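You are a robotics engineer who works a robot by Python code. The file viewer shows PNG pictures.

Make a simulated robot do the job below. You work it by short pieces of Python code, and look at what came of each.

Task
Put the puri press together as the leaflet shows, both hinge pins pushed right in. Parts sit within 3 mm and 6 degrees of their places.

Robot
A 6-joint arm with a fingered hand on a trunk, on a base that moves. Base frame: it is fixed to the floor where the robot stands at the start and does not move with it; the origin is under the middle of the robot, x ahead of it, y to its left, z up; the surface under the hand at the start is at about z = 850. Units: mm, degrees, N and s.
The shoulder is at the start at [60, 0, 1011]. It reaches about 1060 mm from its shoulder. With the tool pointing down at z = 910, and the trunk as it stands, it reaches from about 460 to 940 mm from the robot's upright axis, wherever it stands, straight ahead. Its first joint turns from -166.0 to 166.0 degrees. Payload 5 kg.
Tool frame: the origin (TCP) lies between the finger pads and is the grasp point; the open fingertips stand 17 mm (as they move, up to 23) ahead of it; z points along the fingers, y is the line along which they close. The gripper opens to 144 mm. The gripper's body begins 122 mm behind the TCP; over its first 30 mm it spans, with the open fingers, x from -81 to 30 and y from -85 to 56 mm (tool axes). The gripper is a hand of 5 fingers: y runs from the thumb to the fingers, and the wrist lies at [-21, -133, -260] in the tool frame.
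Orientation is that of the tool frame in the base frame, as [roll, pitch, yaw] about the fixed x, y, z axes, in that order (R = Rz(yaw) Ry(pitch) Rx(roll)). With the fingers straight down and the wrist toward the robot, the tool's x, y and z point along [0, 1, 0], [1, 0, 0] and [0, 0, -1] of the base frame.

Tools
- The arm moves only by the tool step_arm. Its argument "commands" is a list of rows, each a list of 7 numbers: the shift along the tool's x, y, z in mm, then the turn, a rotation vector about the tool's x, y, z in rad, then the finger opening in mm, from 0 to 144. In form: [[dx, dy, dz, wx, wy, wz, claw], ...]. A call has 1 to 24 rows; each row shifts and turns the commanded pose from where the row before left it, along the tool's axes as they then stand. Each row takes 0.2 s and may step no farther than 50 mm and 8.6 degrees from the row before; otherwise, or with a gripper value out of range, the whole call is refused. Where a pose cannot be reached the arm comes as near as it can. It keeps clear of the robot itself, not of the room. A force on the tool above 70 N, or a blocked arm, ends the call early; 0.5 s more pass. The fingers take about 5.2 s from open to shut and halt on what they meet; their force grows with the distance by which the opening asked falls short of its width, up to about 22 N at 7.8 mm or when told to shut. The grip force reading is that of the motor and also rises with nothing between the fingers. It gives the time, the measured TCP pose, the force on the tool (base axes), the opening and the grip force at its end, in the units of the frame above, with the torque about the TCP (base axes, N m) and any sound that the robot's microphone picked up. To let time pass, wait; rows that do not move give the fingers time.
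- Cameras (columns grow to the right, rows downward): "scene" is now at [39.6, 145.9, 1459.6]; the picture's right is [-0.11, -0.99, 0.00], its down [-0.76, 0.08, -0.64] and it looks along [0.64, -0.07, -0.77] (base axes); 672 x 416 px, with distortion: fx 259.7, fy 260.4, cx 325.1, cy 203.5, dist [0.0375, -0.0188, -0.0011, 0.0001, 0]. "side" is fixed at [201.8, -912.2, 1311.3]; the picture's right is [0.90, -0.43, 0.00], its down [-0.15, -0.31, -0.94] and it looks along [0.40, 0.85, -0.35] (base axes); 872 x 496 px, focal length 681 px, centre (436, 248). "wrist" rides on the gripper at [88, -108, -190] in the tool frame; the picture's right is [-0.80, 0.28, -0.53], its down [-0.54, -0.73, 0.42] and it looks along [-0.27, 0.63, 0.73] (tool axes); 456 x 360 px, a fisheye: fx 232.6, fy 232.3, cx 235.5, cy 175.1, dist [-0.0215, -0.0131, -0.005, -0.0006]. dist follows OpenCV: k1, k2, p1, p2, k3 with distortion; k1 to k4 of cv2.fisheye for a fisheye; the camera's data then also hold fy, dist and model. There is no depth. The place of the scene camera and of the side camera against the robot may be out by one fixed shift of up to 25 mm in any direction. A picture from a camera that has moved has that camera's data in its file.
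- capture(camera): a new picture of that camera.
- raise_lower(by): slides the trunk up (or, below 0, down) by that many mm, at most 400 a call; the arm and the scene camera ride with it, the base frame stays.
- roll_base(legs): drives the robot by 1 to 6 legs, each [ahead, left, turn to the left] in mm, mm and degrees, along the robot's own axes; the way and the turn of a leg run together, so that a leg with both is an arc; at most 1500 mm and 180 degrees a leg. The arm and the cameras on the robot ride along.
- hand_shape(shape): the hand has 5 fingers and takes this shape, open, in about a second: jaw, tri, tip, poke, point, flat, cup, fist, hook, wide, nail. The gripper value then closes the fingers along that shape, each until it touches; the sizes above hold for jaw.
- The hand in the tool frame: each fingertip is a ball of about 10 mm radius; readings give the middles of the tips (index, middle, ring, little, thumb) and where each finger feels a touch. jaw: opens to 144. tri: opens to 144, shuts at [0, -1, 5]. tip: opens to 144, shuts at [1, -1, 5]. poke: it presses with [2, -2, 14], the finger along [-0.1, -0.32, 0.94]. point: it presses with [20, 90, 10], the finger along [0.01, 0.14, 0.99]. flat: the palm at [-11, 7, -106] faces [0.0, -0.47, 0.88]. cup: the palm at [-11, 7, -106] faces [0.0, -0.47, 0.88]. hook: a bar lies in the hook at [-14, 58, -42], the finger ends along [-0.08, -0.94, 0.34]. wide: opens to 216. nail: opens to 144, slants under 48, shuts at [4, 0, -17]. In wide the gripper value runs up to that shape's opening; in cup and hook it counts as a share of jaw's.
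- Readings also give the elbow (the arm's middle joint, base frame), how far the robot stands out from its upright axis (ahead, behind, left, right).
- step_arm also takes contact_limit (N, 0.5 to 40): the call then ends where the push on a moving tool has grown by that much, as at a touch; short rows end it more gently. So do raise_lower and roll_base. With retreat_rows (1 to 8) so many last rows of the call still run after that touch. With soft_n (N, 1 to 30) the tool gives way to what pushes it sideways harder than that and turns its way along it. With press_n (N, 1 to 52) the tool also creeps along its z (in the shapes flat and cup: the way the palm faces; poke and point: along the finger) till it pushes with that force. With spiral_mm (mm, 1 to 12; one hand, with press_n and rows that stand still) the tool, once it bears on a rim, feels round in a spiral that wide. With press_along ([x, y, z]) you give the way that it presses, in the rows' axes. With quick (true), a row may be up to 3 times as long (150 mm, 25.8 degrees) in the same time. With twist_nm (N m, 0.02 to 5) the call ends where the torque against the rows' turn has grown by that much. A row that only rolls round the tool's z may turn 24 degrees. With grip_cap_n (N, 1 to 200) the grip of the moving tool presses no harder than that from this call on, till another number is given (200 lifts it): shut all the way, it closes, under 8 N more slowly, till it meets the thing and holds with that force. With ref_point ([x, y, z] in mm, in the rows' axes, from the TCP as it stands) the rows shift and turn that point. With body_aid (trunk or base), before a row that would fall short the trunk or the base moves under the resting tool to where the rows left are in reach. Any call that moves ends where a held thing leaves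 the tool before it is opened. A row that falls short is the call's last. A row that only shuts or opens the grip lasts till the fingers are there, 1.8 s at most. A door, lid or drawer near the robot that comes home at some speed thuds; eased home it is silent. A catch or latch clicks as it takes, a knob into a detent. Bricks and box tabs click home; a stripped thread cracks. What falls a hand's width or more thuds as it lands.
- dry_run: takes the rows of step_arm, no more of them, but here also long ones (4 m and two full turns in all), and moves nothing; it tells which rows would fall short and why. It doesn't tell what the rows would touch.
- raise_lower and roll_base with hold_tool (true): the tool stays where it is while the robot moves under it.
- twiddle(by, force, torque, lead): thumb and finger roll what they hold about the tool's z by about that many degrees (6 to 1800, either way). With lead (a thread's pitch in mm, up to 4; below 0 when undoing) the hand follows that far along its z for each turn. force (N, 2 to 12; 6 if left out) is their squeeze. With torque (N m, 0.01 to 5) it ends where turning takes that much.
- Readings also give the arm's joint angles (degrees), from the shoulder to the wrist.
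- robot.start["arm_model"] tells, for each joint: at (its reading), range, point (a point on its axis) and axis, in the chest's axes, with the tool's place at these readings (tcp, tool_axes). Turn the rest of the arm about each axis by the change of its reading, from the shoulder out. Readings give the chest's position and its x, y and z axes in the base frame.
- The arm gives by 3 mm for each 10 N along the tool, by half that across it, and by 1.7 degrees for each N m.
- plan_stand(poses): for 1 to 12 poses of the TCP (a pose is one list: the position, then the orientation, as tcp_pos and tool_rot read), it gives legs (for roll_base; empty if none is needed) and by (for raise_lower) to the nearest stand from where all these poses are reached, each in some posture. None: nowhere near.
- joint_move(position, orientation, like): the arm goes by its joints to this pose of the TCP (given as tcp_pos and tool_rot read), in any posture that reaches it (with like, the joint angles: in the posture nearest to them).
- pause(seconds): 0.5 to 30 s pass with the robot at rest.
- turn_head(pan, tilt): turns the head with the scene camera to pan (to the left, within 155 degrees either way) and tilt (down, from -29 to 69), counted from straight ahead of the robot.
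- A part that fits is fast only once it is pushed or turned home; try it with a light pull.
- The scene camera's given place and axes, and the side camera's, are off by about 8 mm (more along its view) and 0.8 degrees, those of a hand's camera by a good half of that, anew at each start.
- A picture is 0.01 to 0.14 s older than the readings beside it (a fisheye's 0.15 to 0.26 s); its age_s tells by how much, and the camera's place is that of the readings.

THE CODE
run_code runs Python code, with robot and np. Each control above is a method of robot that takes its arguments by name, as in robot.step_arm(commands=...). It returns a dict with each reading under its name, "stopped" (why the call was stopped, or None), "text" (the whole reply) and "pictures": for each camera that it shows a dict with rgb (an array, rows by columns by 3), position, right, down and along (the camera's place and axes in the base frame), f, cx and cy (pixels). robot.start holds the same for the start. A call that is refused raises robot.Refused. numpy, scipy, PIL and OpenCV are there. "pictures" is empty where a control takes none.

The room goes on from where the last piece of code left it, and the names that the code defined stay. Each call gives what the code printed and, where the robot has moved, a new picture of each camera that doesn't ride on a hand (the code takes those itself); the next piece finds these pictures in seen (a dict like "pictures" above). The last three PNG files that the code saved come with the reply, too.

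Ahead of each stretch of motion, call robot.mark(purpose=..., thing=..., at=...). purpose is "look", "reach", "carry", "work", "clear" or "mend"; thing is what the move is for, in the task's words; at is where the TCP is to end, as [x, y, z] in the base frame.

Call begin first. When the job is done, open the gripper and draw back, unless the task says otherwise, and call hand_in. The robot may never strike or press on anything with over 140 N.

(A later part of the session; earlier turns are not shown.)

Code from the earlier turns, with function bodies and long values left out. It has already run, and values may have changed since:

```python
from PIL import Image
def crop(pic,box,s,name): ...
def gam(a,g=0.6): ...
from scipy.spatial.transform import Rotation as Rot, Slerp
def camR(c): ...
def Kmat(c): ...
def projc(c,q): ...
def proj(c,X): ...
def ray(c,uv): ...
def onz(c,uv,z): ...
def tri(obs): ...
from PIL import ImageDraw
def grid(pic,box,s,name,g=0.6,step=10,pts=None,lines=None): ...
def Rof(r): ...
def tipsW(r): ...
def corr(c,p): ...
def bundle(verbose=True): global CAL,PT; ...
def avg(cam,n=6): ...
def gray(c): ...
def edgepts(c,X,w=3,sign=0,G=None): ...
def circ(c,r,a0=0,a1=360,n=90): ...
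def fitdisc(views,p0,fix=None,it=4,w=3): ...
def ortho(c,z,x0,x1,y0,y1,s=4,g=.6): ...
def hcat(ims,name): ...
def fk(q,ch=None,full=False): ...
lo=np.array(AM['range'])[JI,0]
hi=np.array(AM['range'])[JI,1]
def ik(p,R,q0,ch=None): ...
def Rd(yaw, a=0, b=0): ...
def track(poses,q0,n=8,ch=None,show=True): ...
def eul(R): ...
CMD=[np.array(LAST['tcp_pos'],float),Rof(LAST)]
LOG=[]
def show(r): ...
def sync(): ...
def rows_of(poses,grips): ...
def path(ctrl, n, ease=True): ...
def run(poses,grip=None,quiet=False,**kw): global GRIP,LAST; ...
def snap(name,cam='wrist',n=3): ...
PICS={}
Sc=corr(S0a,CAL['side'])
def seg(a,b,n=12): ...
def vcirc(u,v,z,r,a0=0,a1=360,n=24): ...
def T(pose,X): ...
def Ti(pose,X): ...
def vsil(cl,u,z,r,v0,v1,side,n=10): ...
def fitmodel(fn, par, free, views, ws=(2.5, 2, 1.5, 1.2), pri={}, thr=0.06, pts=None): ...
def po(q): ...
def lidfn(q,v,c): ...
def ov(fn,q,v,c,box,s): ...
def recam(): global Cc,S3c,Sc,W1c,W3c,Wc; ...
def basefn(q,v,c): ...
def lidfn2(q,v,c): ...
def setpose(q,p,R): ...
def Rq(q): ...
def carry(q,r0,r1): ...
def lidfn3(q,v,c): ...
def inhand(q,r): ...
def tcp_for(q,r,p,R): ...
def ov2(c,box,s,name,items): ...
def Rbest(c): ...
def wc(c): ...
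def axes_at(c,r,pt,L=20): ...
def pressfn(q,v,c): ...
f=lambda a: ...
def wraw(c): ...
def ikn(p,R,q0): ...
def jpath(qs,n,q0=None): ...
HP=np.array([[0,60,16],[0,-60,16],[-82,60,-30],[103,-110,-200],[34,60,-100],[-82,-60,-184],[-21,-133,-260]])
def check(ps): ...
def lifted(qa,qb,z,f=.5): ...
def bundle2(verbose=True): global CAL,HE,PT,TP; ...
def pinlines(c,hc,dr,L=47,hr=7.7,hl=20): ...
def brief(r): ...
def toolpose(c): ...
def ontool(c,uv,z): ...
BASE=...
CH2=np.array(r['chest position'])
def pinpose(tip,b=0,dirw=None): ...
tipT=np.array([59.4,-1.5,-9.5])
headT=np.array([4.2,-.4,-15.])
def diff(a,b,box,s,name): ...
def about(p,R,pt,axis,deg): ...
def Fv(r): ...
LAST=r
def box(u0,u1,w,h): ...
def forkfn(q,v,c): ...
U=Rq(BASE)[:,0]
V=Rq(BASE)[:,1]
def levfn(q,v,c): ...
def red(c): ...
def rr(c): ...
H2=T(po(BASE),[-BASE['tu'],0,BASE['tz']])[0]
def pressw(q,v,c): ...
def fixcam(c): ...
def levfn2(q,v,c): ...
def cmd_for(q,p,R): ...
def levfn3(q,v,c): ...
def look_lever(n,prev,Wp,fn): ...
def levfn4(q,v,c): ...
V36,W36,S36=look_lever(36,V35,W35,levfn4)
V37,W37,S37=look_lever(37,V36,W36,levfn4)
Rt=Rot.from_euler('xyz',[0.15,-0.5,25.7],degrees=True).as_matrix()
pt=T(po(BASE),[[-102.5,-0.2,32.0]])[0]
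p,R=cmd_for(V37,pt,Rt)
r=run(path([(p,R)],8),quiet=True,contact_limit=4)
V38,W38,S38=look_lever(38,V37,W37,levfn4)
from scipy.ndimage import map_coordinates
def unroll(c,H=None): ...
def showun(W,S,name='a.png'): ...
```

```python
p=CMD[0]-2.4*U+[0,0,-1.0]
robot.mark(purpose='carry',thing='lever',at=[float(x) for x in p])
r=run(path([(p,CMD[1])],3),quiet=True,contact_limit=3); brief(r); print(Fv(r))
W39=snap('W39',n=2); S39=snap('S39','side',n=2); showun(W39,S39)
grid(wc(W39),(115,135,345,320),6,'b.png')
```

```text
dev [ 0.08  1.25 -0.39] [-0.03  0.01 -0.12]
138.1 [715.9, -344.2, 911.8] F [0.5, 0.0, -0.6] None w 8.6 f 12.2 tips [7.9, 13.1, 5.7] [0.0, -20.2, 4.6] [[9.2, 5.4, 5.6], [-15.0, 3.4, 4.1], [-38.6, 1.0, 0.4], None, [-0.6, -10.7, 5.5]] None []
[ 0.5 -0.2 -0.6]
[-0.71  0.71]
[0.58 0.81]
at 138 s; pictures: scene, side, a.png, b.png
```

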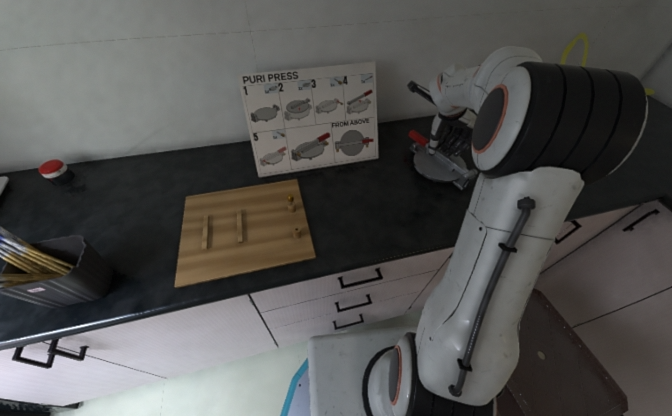

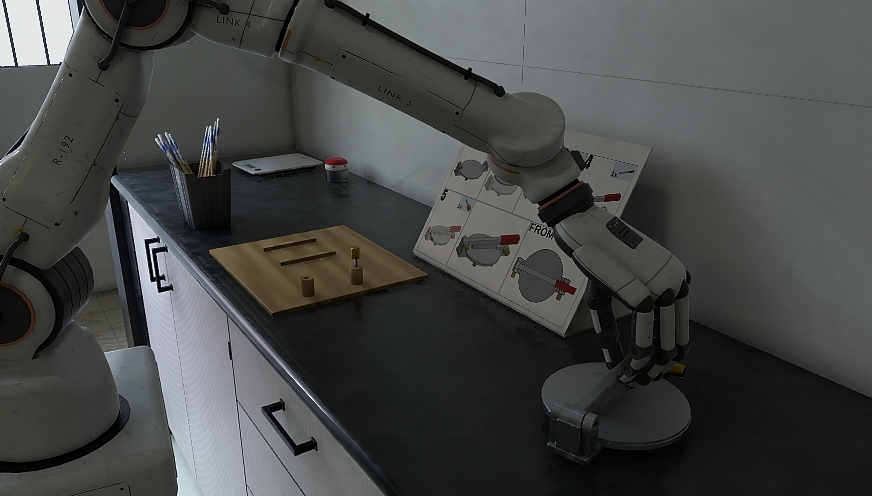

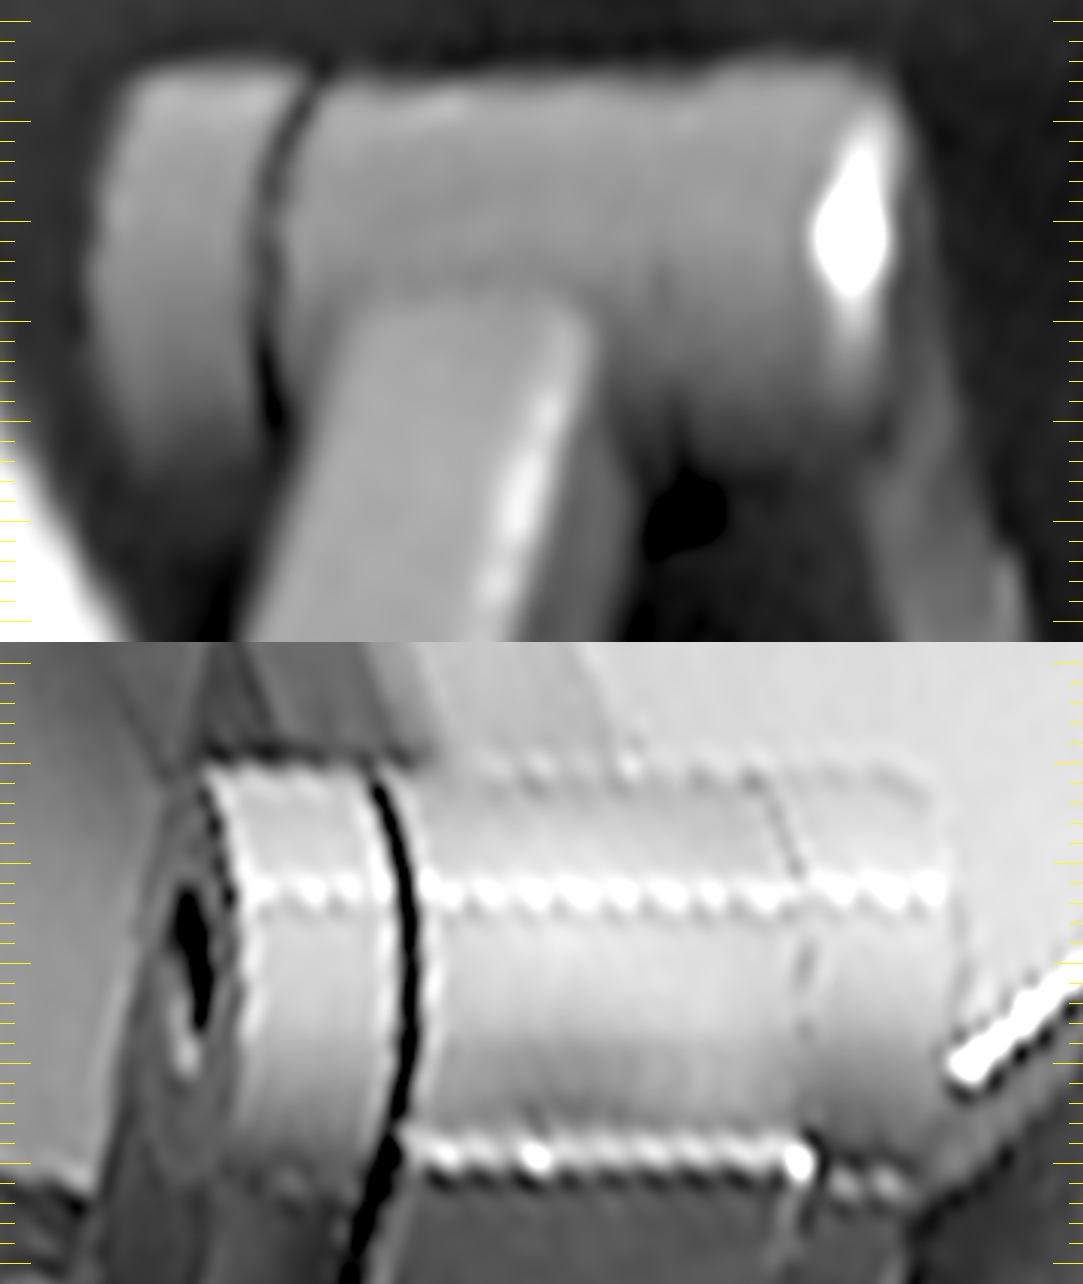

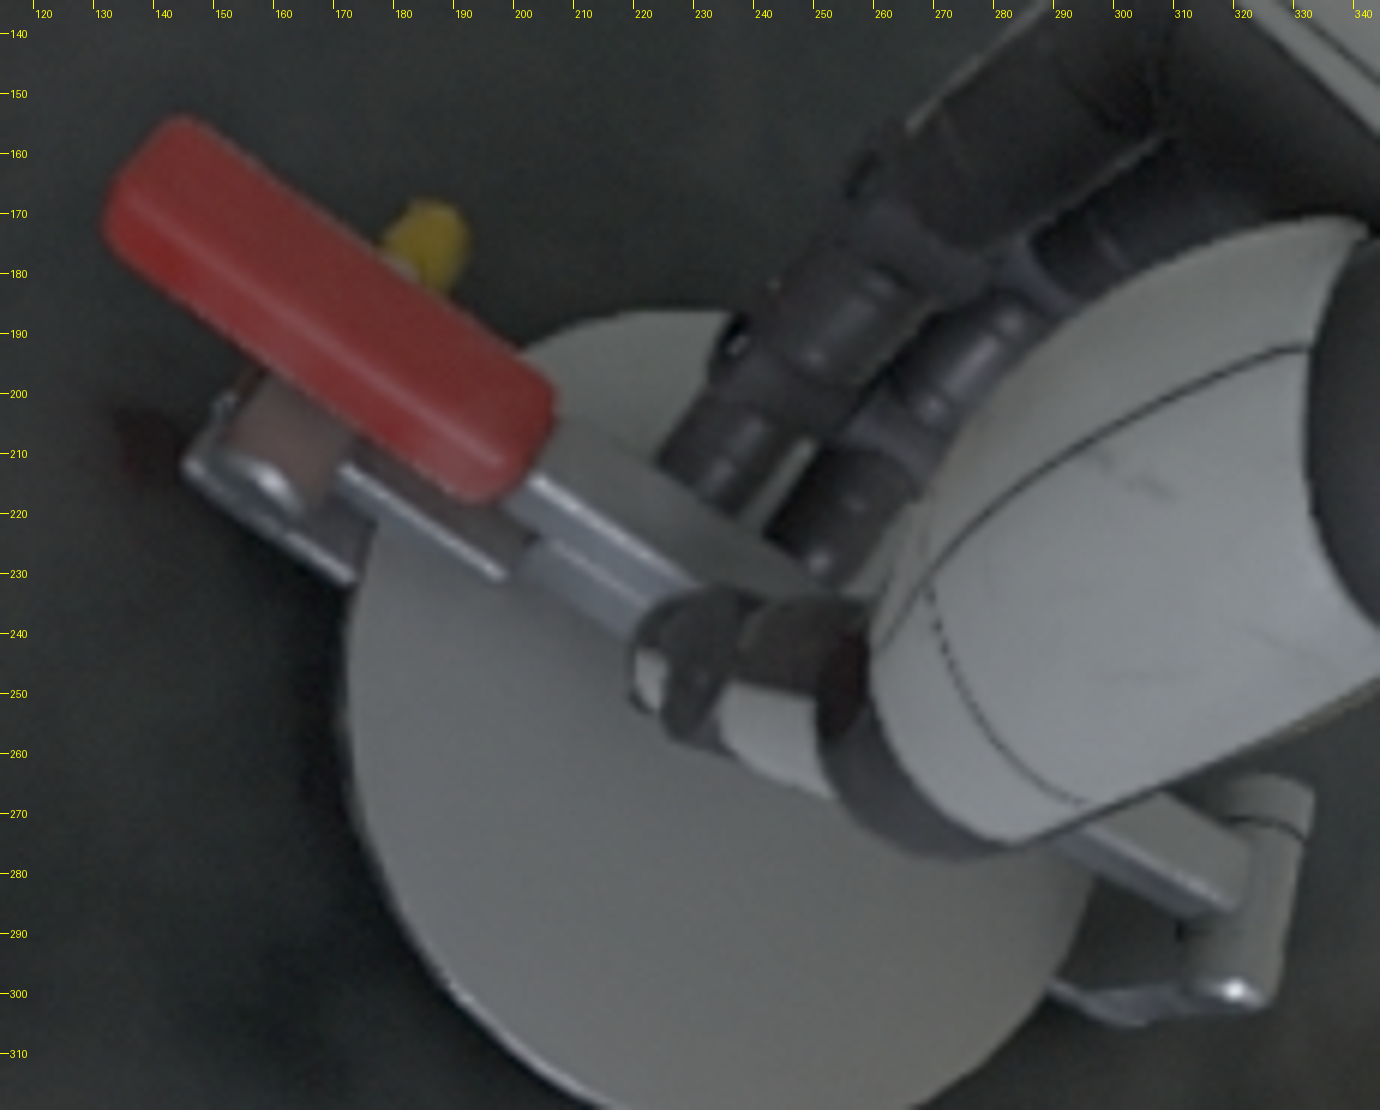

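```python
robot.mark(purpose='clear',thing='lever',at=[float(x) for x in CMD[0]+[0,0,70]])
r=run([(CMD[0],CMD[1])],grip=30,quiet=True); brief(r); print(Fv(r))
W40=snap('W40',n=2); S40=snap('S40','side',n=3); C40=snap('C40','scene',n=3); showun(W40,S40)
grid(wc(W40),(115,135,345,320),6,'b.png')
print(list(PICS.keys())); print(tipT,headT)
for i,r_ in enumerate(LOG):
    print(i,r_['time'],r_['tcp_pos'],r_['tool_rot'],r_['grip_width'],r_['grip_force'],r_['fingertips'][0],r_['fingertips'][4],r_.get('touch') and (r_['touch'][0],r_['touch'][4]))
```

```text
dev [-0.52  1.05  0.31] [-0.03  0.01 -0.12]
139.3 [715.3, -344.4, 912.5] F [0.3, 0.0, 0.6] [0.57, 0.21, 0.13] w 28.3 f 0.1 tips [7.6, 25.5, 6.2] [-0.3, -27.8, 3.9] None None []
[ 0.6 -0.1  0.1]
[-0.71  0.71]
[0.58 0.81]
['W1', 'S1', 'C1', 'W2', 'W3', 'S3', 'C3', 'W4', 'S4', 'W0', 'W5', 'S5', 'W6', 'W7', 'S7', 'W8', 'S8', 'C8', 'W9', 'S9', 'C9', 'W10', 'S10', 'W11', 'S11', 'W12', 'S12', 'W13', 'S13', 'S14', 'W14', 'W15', 'S15', 'W16', 'S16', 'W17', 'S17', 'W18', 'W19', 'S19', 'C19', 'W20', 'S20', 'C20', 'W21', 'S21', 'W22', 'S22', 'W23', 'S23', 'W24', 'S24', 'W25', 'W26', 'W27', 'W28', 'S28', 'C28', 'W29', 'S29', 'S29b', 'W30', 'S30', 'W31', 'W32', 'W33', 'S33', 'W34', 'S34', 'W35', 'S35', 'W36', 'S36', 'W37', 'S37', 'W38', 'S38', 'W39', 'S39', 'W40', 'S40', 'C40']
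[59.4 -1.5 -9.5] [  4.2  -0.4 -15. ]
0 4.6 [441.7, 319.4, 936.1] [-179.9, 0.0, 88.7] 42.2 0.1 [8.9, 32.5, 5.6] [0.3, -33.6, 5.4] None
1 6.2 [443.6, 315.7, 898.0] [-179.7, 0.3, 87.1] 28.2 0.0 [9.0, 23.5, 6.2] [0.5, -25.5, 4.3] None
2 8.2 [444.2, 317.2, 890.4] [-179.7, 0.3, 87.1] 28.3 0.1 [9.0, 23.5, 6.2] [0.5, -25.5, 4.3] ([13.6, 24.9, 18.2], None)
3 9.9 [443.8, 317.2, 891.7] [-179.8, 0.4, 87.2] 9.5 21.6 [8.2, 14.2, 6.4] [0.5, -16.3, 4.5] ([8.4, 6.3, 6.2], [0.2, -7.9, 2.9])
4 11.2 [443.8, 316.3, 921.3] [-179.7, 0.3, 87.1] 9.4 22.2 [8.2, 14.2, 6.4] [1.1, -16.7, 2.7] ([7.9, 7.1, 6.3], [0.1, -8.6, 4.2])
5 16.6 [664.7, -364.9, 957.6] [-179.9, -0.5, 25.4] 8.8 21.5 [9.4, 14.0, 6.0] [0.8, -15.7, 3.9] ([8.8, 7.2, 6.6], [0.3, -7.7, 4.1])
6 18.3 [693.1, -353.5, 915.7] [178.5, -0.4, 28.5] 8.8 21.9 [9.4, 14.0, 6.0] [0.8, -15.7, 3.9] ([9.0, 6.7, 5.9], [0.1, -8.3, 4.1])
7 21.0 [692.5, -353.5, 898.3] [178.1, 0.3, 28.8] 8.9 22.1 [7.7, 12.8, 5.4] [0.4, -16.1, 4.2] ([9.7, 5.6, 4.5], [-1.2, -8.0, 3.9])
8 21.6 [694.2, -353.0, 897.3] [177.9, 0.1, 28.9] 8.9 22.0 [7.7, 12.8, 5.4] [0.4, -16.1, 4.2] ([8.4, 6.2, 5.0], [-2.1, -8.3, 4.5])
9 23.4 [694.3, -352.7, 897.5] [177.9, 0.2, 28.8] 30.0 0.1 [8.0, 25.1, 5.7] [-0.1, -27.1, 4.3] (None, [4.8, -30.9, 16.9])
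10 25.1 [680.8, -319.8, 985.2] [179.8, -0.1, 35.3] 40.4 0.1 [9.3, 30.3, 6.3] [-0.7, -32.1, 3.8] None
11 33.2 [453.5, 135.5, 946.1] [-179.8, 78.1, 115.2] 40.9 0.0 [4.3, 28.1, 5.6] [0.3, -31.1, 3.9] None
12 34.6 [454.5, 135.8, 919.3] [-179.8, 78.1, 115.2] 28.9 10.4 [4.2, 24.3, 6.1] [-0.1, -23.8, 4.9] None
13 37.9 [453.7, 135.7, 918.8] [-179.8, 78.1, 115.2] 7.6 15.3 [2.1, 6.1, 3.8] [3.6, -13.8, 2.7] ([2.9, -0.2, 4.3], [2.0, -7.4, 2.8])
14 39.6 [452.8, 135.6, 958.8] [179.9, 78.2, 114.9] 4.2 19.3 [5.3, 5.3, 4.8] [-5.0, -13.9, 3.4] ([1.3, -0.5, 3.7], [-1.5, -7.5, 4.2])
15 49.7 [452.9, 135.6, 958.8] [-179.6, 78.2, 115.4] 32.0 0.1 [2.0, 25.3, 5.7] [-1.5, -27.9, 3.3] None
16 54.8 [462.3, 20.4, 953.4] [179.8, -0.1, 140.7] 28.2 0.0 [-0.4, 26.2, 5.9] [-0.1, -25.5, 4.4] None
17 70.6 [388.5, 18.1, 884.5] [180.0, -0.1, 140.3] 26.9 0.1 [4.2, 23.5, -16.4] [2.6, -24.6, -17.4] None
18 72.1 [390.9, 19.0, 849.9] [180.0, -0.2, 140.3] 26.9 0.0 [4.2, 23.5, -16.4] [2.6, -24.6, -17.4] None
19 73.6 [392.0, 18.1, 844.1] [179.9, -0.1, 140.3] 26.4 0.0 [3.9, 24.3, -16.4] [2.6, -24.6, -17.4] ([9.3, 18.4, -5.3], None)
20 76.1 [391.8, 18.1, 843.5] [179.9, -0.2, 140.3] 10.8 4.7 [3.6, 14.0, -15.4] [2.5, -17.8, -18.4] ([6.7, 7.1, -12.0], [3.0, -9.3, -16.7])
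21 77.7 [417.3, 0.4, 871.9] [180.0, -0.2, 140.3] 10.5 5.5 [3.6, 14.0, -15.4] [2.5, -17.8, -18.4] ([3.4, 6.1, -14.5], [2.8, -9.1, -16.5])
22 84.2 [823.8, -391.4, 868.6] [168.0, -6.0, 115.4] 10.5 4.9 [4.7, 13.6, -16.1] [4.2, -18.0, -17.6] ([5.0, 5.4, -15.4], [3.1, -9.2, -16.0])
23 86.9 [815.5, -376.6, 867.8] [168.0, -6.1, 115.4] 10.4 5.1 [4.7, 13.6, -16.1] [2.8, -19.1, -18.4] ([3.6, 5.1, -15.8], [2.4, -9.8, -14.5])
24 90.9 [798.1, -347.7, 868.0] [-176.0, -5.8, 113.5] 10.4 5.1 [4.7, 13.6, -16.1] [2.9, -17.4, -18.7] ([3.4, 5.7, -15.0], [2.6, -9.2, -15.2])
25 92.6 [794.5, -342.8, 867.3] [-176.0, -5.8, 113.5] 10.5 4.9 [4.7, 13.6, -16.1] [3.1, -16.9, -18.3] ([4.9, 6.7, -14.6], [3.3, -8.9, -15.2])
26 93.8 [794.9, -340.6, 867.8] [-176.0, -5.8, 113.5] 9.9 5.3 [4.7, 13.6, -16.1] [4.0, -17.8, -17.7] ([6.4, 6.7, -15.8], [4.5, -9.9, -15.4])
27 96.1 [796.3, -343.3, 866.9] [-176.1, -5.8, 113.7] 9.8 5.2 [4.7, 13.6, -16.1] [4.6, -17.5, -18.1] ([4.1, 6.2, -14.0], [3.9, -8.6, -14.3])
28 97.1 [794.3, -342.3, 868.2] [-175.9, -5.7, 113.5] 9.9 4.6 [4.7, 13.6, -16.1] [4.8, -17.2, -18.0] ([4.8, 7.3, -15.0], [4.5, -7.8, -15.3])
29 99.8 [794.5, -342.3, 868.1] [-176.0, -5.8, 113.4] 29.7 0.0 [3.1, 24.8, -16.5] [3.1, -26.8, -16.9] (None, [1.9, -28.6, -6.4])
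30 101.9 [739.9, -298.3, 974.0] [180.0, 0.2, 107.8] 28.9 0.0 [3.1, 24.8, -16.5] [1.5, -24.8, -18.2] None
31 116.2 [639.5, 448.5, 911.1] [180.0, 0.2, 91.8] 34.0 0.1 [8.6, 27.0, 6.4] [-0.2, -28.4, 4.6] None
32 118.2 [733.7, 460.9, 893.4] [179.8, 0.1, 83.3] 34.0 0.0 [8.6, 27.0, 6.4] [-0.2, -28.4, 4.6] None
33 119.7 [730.9, 461.4, 867.0] [179.8, 0.1, 83.3] 28.1 0.0 [7.8, 23.4, 5.6] [0.4, -26.3, 4.8] None
34 121.5 [730.9, 461.5, 867.3] [179.7, 0.1, 83.4] 10.9 12.3 [8.1, 13.9, 5.7] [1.3, -19.0, 4.4] ([8.8, 5.4, 5.0], [0.0, -11.4, 3.6])
35 122.8 [720.0, 459.2, 901.0] [179.7, 0.0, 83.3] 10.1 12.0 [8.1, 13.9, 5.7] [1.3, -19.0, 4.4] ([9.4, 6.9, 5.4], [-0.5, -10.8, 4.3])
36 128.2 [672.8, -274.2, 986.8] [179.7, 0.0, 35.6] 8.3 12.2 [9.1, 13.7, 5.9] [0.6, -18.6, 3.8] ([9.1, 6.1, 6.1], [-0.5, -11.9, 3.6])
37 130.6 [723.1, -339.7, 934.3] [179.2, 0.2, 31.8] 8.6 12.0 [8.2, 13.4, 6.0] [0.6, -18.9, 5.8] ([9.2, 5.6, 6.1], [-0.8, -11.8, 5.1])
38 132.4 [717.7, -341.8, 921.2] [-179.7, -0.2, 30.5] 8.6 11.9 [8.2, 13.4, 6.0] [0.0, -20.2, 4.6] ([8.5, 5.9, 6.0], [-1.3, -10.8, 5.5])
39 133.8 [719.2, -342.5, 934.8] [179.2, -5.3, 31.5] 8.6 12.5 [7.9, 13.1, 5.7] [0.0, -20.2, 4.6] ([8.7, 5.8, 5.7], [-1.0, -10.5, 5.3])
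40 135.0 [719.5, -343.7, 925.7] [179.4, -5.2, 31.0] 8.6 11.8 [7.9, 13.1, 5.7] [0.0, -20.2, 4.6] ([9.4, 6.4, 5.5], [-1.4, -10.7, 4.5])
41 137.1 [718.3, -342.9, 913.9] [179.6, -4.1, 31.1] 8.6 11.5 [7.9, 13.1, 5.7] [0.0, -20.2, 4.6] ([9.2, 5.9, 6.3], [-0.9, -11.3, 5.5])
42 138.1 [715.9, -344.2, 911.8] [179.6, -4.1, 31.1] 8.6 12.2 [7.9, 13.1, 5.7] [0.0, -20.2, 4.6] ([9.2, 5.4, 5.6], [-0.6, -10.7, 5.5])
43 139.3 [715.3, -344.4, 912.5] [179.6, -4.1, 31.1] 28.3 0.1 [7.6, 25.5, 6.2] [-0.3, -27.8, 3.9] None
at 139 s; pictures: scene, side, a.png, b.png
```

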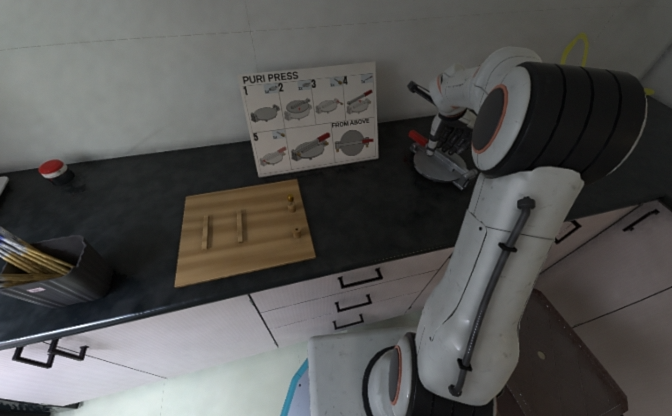

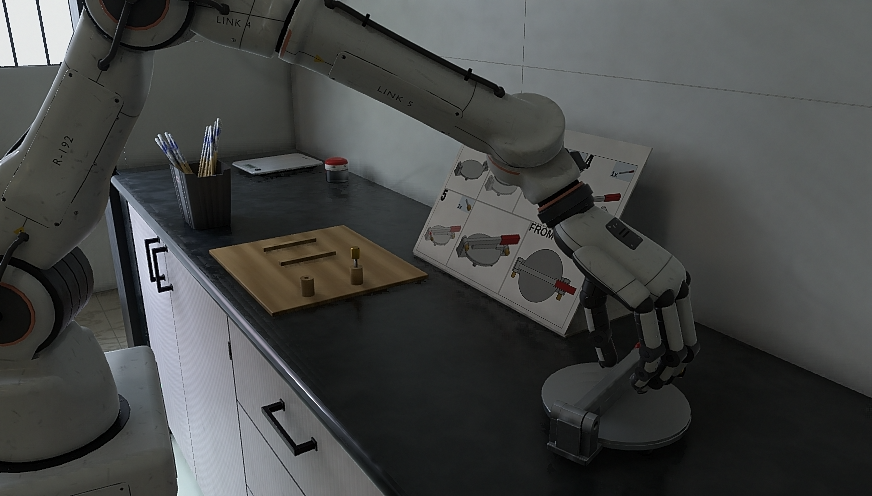

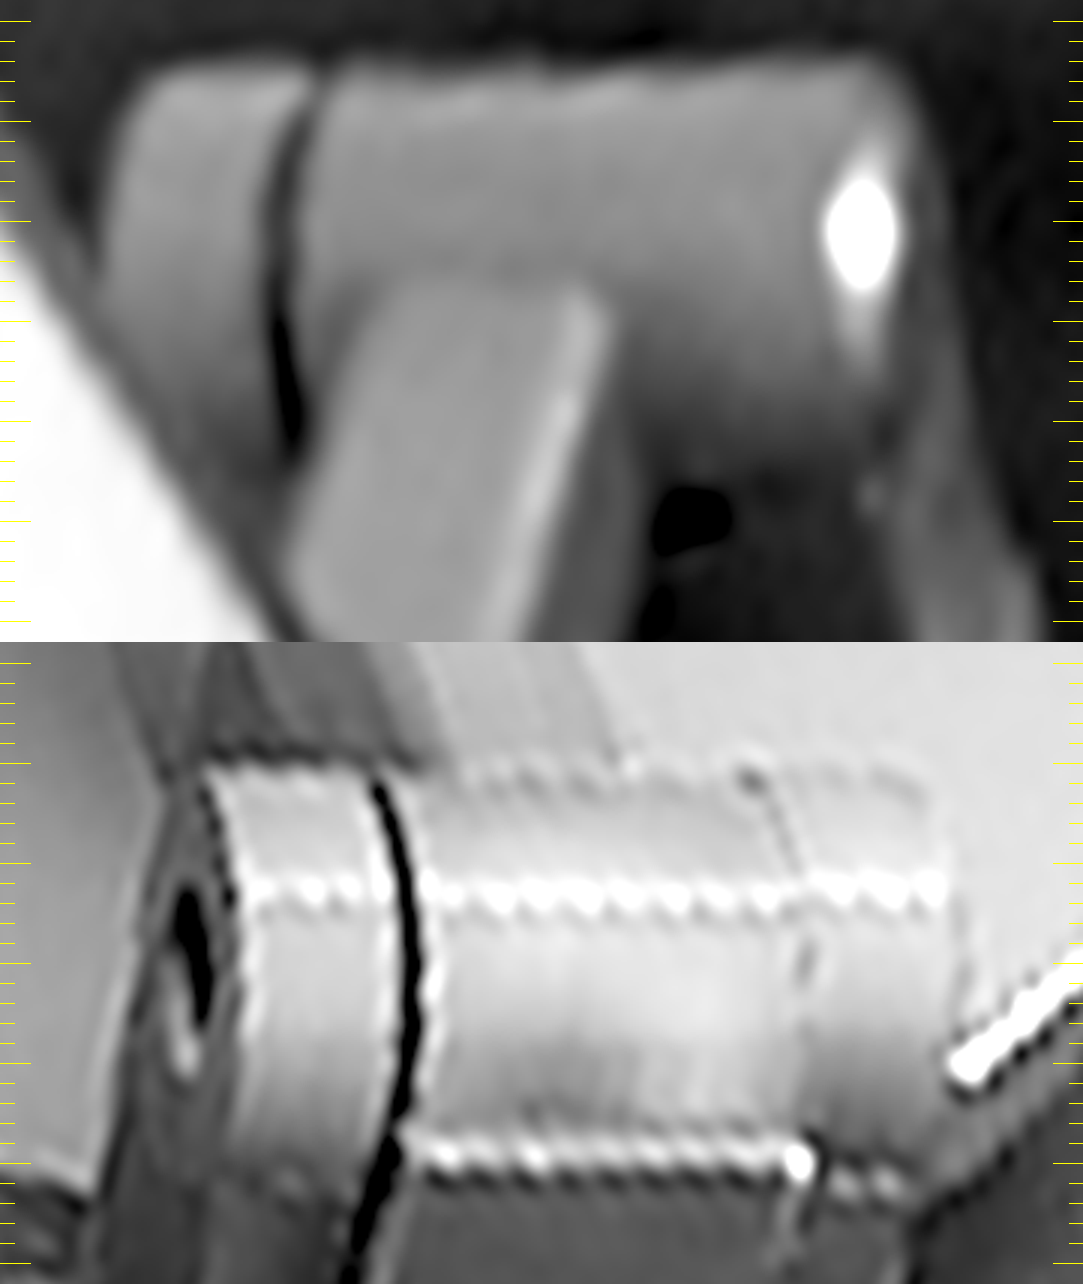

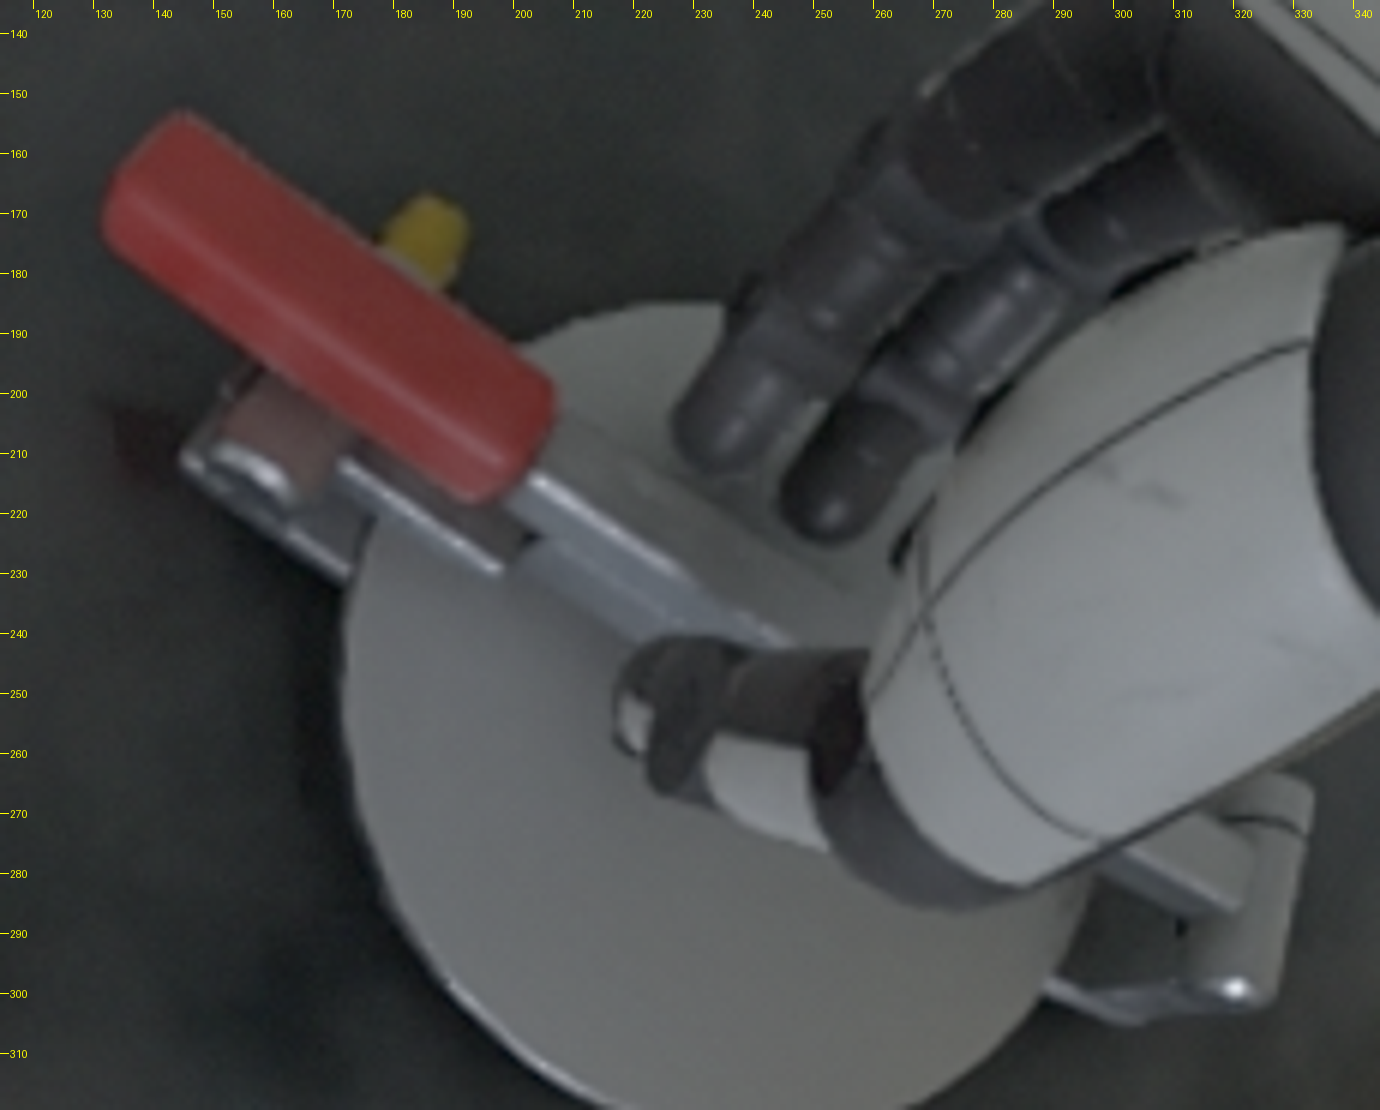

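```python
for k in ['W8','W9','W10','W11','W12','W13','W14','W15','W16','W17','W18','W19','W20','W21','W22','W23','W24']:
    r_=rr(PICS[k]); print(k,r_['time'],r_['tcp_pos'],r_['tool_rot'],r_['grip_width'])
def sv(k,s=5,w=60):
    c=PICS[k]; u,v=proj(Sc,[c['r']['tcp_pos']])[0].astype(int); return grid(c,(u-w,v-w,u+w,v+w//2),s,None)
hcat([grid(S40,(330,235,380,295),12,None,lines=pinlines(Sc,PT['pf'],[0,0,-1],L=20,hl=18)),grid(C40,(275,185,310,220),20,None,lines=pinlines(corr(C40,CAL['scene']),PT['pf'],[0,0,-1],L=20,hl=18))],'a.png')
print(PT['pf'], HP)
```

```text
Traceback (most recent call last):
  File "code72", line 2, in <module>
    r_=rr(PICS[k]); print(k,r_['time'],r_['tcp_pos'],r_['tool_rot'],r_['grip_width'])
                            ~~^^^^^^^^
KeyError: 'time'
at 139 s; pictures: none, as the robot has not moved
```

```python
for k in ['W8','W9','W10','W11','W12','W13','W14','W15','W16','W17','W18','W19','W20','W21','W22','W23','W24']:
    r_=PICS[k]['r']; print(k,r_['time'],r_['tcp_pos'],r_['tool_rot'],r_['grip_width'])
def sv(k,s=5,w=60):
    c=PICS[k]; u,v=np.array(proj(Sc,[c['r']['tcp_pos']]))[0].astype(int); return grid(c,(u-w,v-w,u+w,v+w//2),s,None)
hcat([grid(S40,(330,235,380,295),12,None,lines=pinlines(Sc,PT['pf'],[0,0,-1],L=20,hl=18)),grid(C40,(275,185,310,220),20,None,lines=pinlines(corr(C40,CAL['scene']),PT['pf'],[0,0,-1],L=20,hl=18))],'a.png')
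print(PT['pf'], HP)
```

```text
W8 27.3 [700.3, -386.3, 986.8] [179.9, -0.1, 35.2] 143.5
W9 33.2 [453.5, 135.5, 946.1] [-179.8, 78.1, 115.2] 40.9
W10 34.6 [454.5, 135.8, 919.3] [-179.8, 78.1, 115.2] 28.9
W11 37.9 [453.7, 135.7, 918.8] [-179.8, 78.1, 115.2] 7.6
W12 39.6 [452.8, 135.6, 958.8] [179.9, 78.2, 114.9] 4.2
W13 43.0 [452.9, 135.6, 958.8] [-179.6, 78.2, 115.4] 2.0
W14 49.7 [452.9, 135.6, 958.8] [-179.6, 78.2, 115.4] 32.0
W15 57.3 [389.0, 21.3, 953.8] [179.9, -0.1, 140.7] 137.7
W16 70.6 [388.5, 18.1, 884.5] [180.0, -0.1, 140.3] 26.9
W17 73.6 [392.0, 18.1, 844.1] [179.9, -0.1, 140.3] 26.4
W18 76.1 [391.8, 18.1, 843.5] [179.9, -0.2, 140.3] 10.8
W19 77.7 [417.3, 0.4, 871.9] [180.0, -0.2, 140.3] 10.5
W20 84.2 [823.8, -391.4, 868.6] [168.0, -6.0, 115.4] 10.5
W21 86.9 [815.5, -376.6, 867.8] [168.0, -6.1, 115.4] 10.4
W22 90.9 [798.1, -347.7, 868.0] [-176.0, -5.8, 113.5] 10.4
W23 92.6 [794.5, -342.8, 867.3] [-176.0, -5.8, 113.5] 10.5
W24 93.8 [794.9, -340.6, 867.8] [-176.0, -5.8, 113.5] 9.9
[544.05 142.76 913.89] [[   0   60   16]
 [   0  -60   16]
 [ -82   60  -30]
 [ 103 -110 -200]
 [  34   60 -100]
 [ -82  -60 -184]
 [ -21 -133 -260]]
at 139 s; pictures: a.png
```

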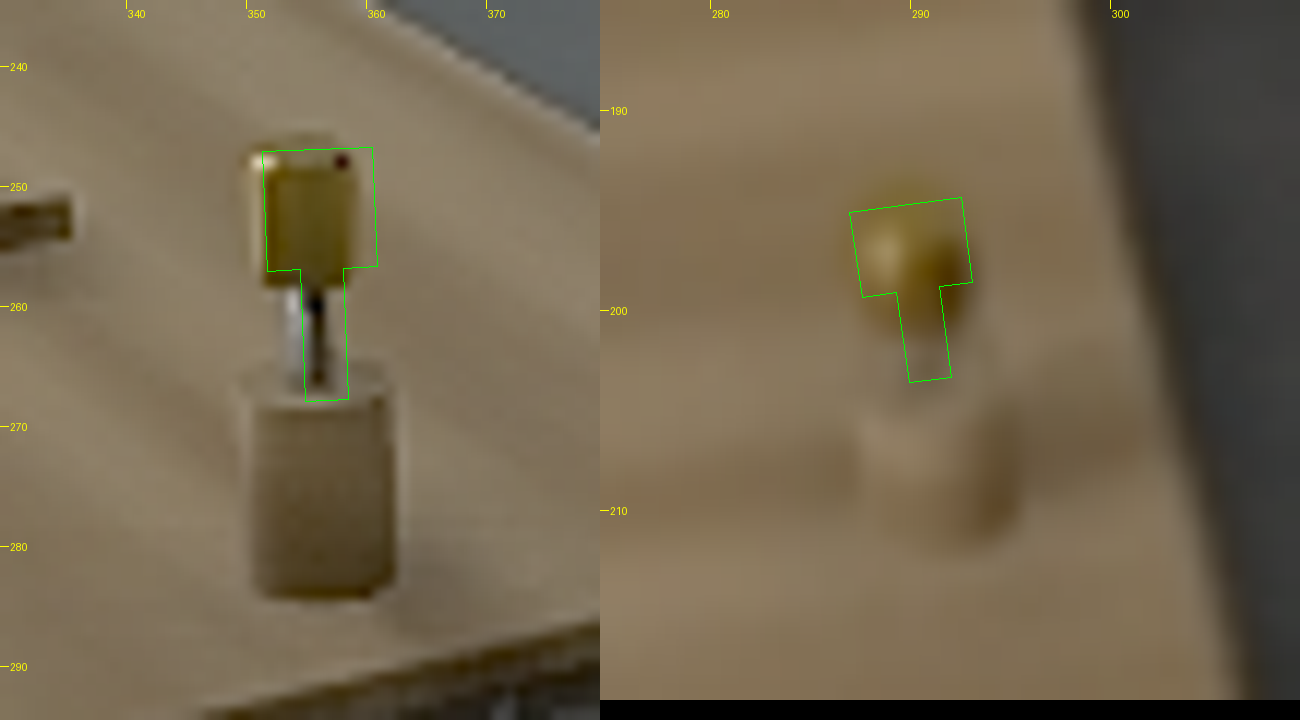

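```python
hcat([grid(PICS[k],(180,170,290,280),4.5,None) for k in ['W10','W11','W12']],'a.png')
hcat([grid(PICS[k],(170,150,280,260),4.5,None) for k in ['W17','W19','W21']],'b.png')
hcat([sv('S11',4),sv('S19',4),sv('S21',4)],'c.png')
print(lo,hi,LAST['joint angles'])
```

```text
[-164.  -84.    2. -164. -164. -172.] [164. 118. 147. 164. 164. 172.] [19.2, 23.4, 0.0, 93.4, -46.6, 42.1, 54.5]
at 139 s; pictures: a.png, b.png, c.png
```

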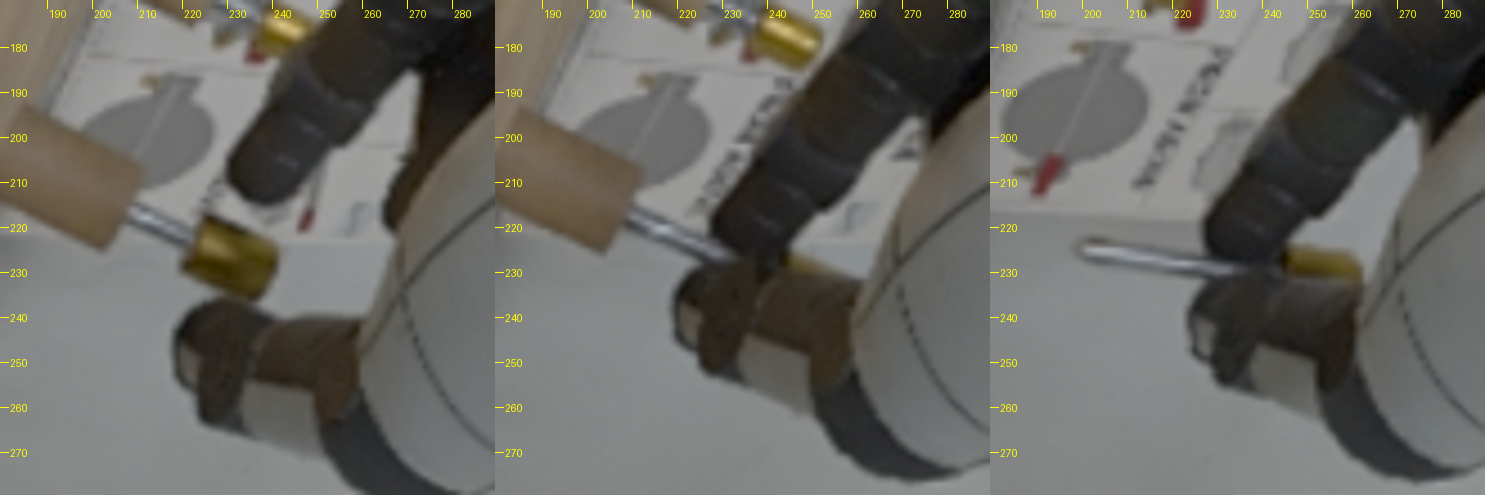

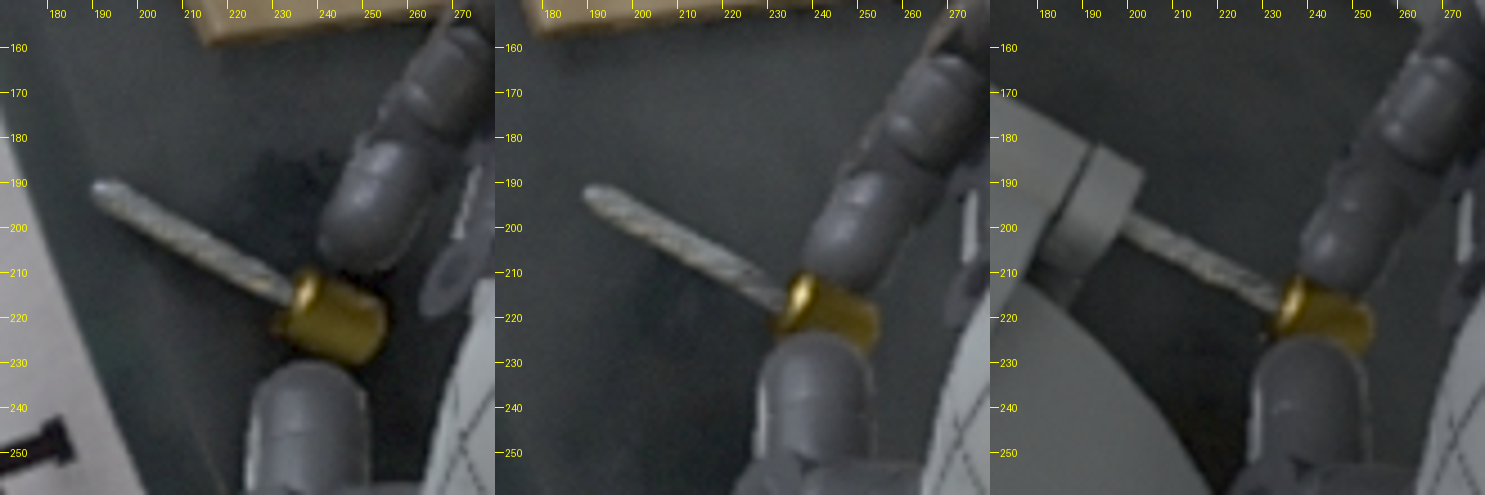

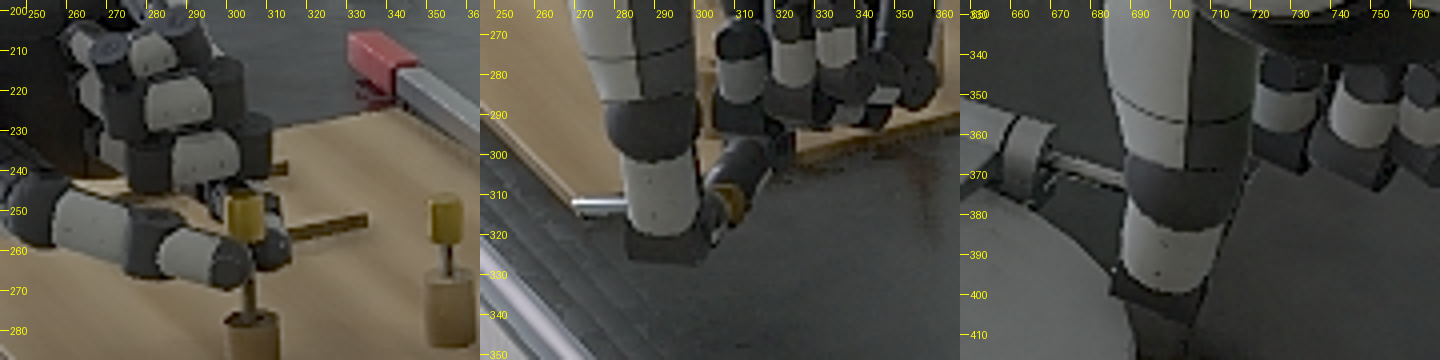

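```python
Cc=corr(C40,CAL['scene'])
print(tri([(Sc,np.array([354.5,252.2])),(Cc,np.array([289.7,197.2]))]))
print(tri([(Sc,np.array([354.5,252.2])),(Cc,np.array([289.7,197.2])),(wc(PICS['W11']),np.array([244.7,178.0]))]))
for n,uv,z in [('pen holder top near',(82,237),960),('pen holder base',(112,285),851),('board FL',(175,287),858),('board FR',(315,258),858),('board BR',(297,180),858),('board BL',(186,196),858),('rail',(204,248),864),('rail',(240,240),864),('near holder',(297,230),888)]:
    print(n,onz(Cc,uv,z))
PIN=np.array([542.2,143.0,913.6]); NC=np.array([3.4,-1.0,-16.3])
for yaw in (100,115,130):
    R=Rd(yaw,20-90); p=PIN-R@NC; q=ikn(p,R,[-68,14,0,131,-112,103,30]); print(yaw,p,q.round(), (HP@R.T+p)[[3,6]].round())
for b in (0,10,15,20,25,30,40):
    R=Rd(115.73,20,-b); out=[]
    for v in (-95,-32.5):
        p=H2+v*V-R@NC; q,e,sv_=ik(p,R,[45,60,0,45,25,95,-105],CH2); out.append((q.round(),round(e,1),round(np.linalg.norm((HP@R.T+p)[6]-CH2))))
    print(b,out, R[:,1]@U, R[2,1])
grid(PICS['S11'],(100,120,420,330),4.5,'a.png',pts=proj(Sc,HP@Rof(PICS['S11']['r']).T+PICS['S11']['r']['tcp_pos']),step=20)
```

```text
(array([541.99, 143.82, 913.95]), [array([ 0.3 , -0.31]), array([0.02, 0.26])])
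(array([541.68, 143.33, 914.17]), [array([ 0.21, -0.32]), array([0.19, 0.29]), array([ 0.21, -0.3 ])])
pen holder top near [426.77 593.82 960.  ]
pen holder base [359.86 569.19 851.  ]
board FL [337.17 418.58 858.  ]
board FR [380.18  86.58 858.  ]
board BR [662.87 123.69 858.  ]
board BL [623.25 459.14 858.  ]
rail [432.69 369.38 864.  ]
rail [448.21 280.58 864.  ]
near holder [449.9  128.41 888.  ]
100 [546.05 126.94 911.22] [ -54.   28.    0.  111. -105.   98.   31.] [[ 399.  328.  883.]
 [ 374.  337. 1020.]]
115 [550.07 128.49 911.22] [ -55.   20.    0.  124. -112.   86.   40.] [[ 356.  284.  883.]
 [ 329.  287. 1020.]]
130 [553.56 131.02 911.22] [ -53.   12.    0.  136. -124.   75.   49.] [[ 326.  231.  883.]
 [ 299.  227. 1020.]]
0 [(array([  50.,   65.,    0.,   31.,    3.,  113., -107.]), np.float64(0.0), 797), (array([  49.,   48.,    0.,   61.,   11.,   98., -108.]), np.float64(0.0), 738)] 0.9999999983740783 1.2246467991473532e-16
10 [(array([  53.,   62.,    0.,   39.,   15.,  109., -114.]), np.float64(0.0), 783), (array([  52.,   47.,    0.,   66.,   21.,   98., -117.]), np.float64(0.0), 724)] 0.9848077514109878 0.17364817766693041
15 [(array([  54.,   62.,    0.,   42.,   19.,  109., -118.]), np.float64(0.0), 778), (array([  53.,   48.,    0.,   67.,   25.,   99., -122.]), np.float64(0.0), 718)] 0.9659258247185484 0.2588190451025208
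20 [(array([  55.,   62.,    0.,   44.,   24.,  109., -122.]), np.float64(0.0), 773), (array([  54.,   48.,    0.,   69.,   28.,  101., -127.]), np.float64(0.0), 712)] 0.9396926192580416 0.3420201433256687
25 [(array([  56.,   62.,    0.,   46.,   27.,  110., -126.]), np.float64(0.0), 769), (array([  55.,   49.,    0.,   70.,   32.,  103., -132.]), np.float64(0.0), 708)] 0.9063077855630646 0.4226182617406995
30 [(array([  57.,   63.,    0.,   47.,   31.,  112., -130.]), np.float64(0.0), 766), (array([  56.,   50.,    0.,   70.,   35.,  105., -137.]), np.float64(0.0), 705)] 0.8660254023763492 0.49999999999999994
40 [(array([  59.,   66.,    0.,   48.,   37.,  117., -139.]), np.float64(0.0), 763), (array([  58.,   53.,    0.,   71.,   39.,  112., -147.]), np.float64(0.0), 701)] 0.7660444418734497 0.6427876096865394
at 139 s; pictures: a.png
```

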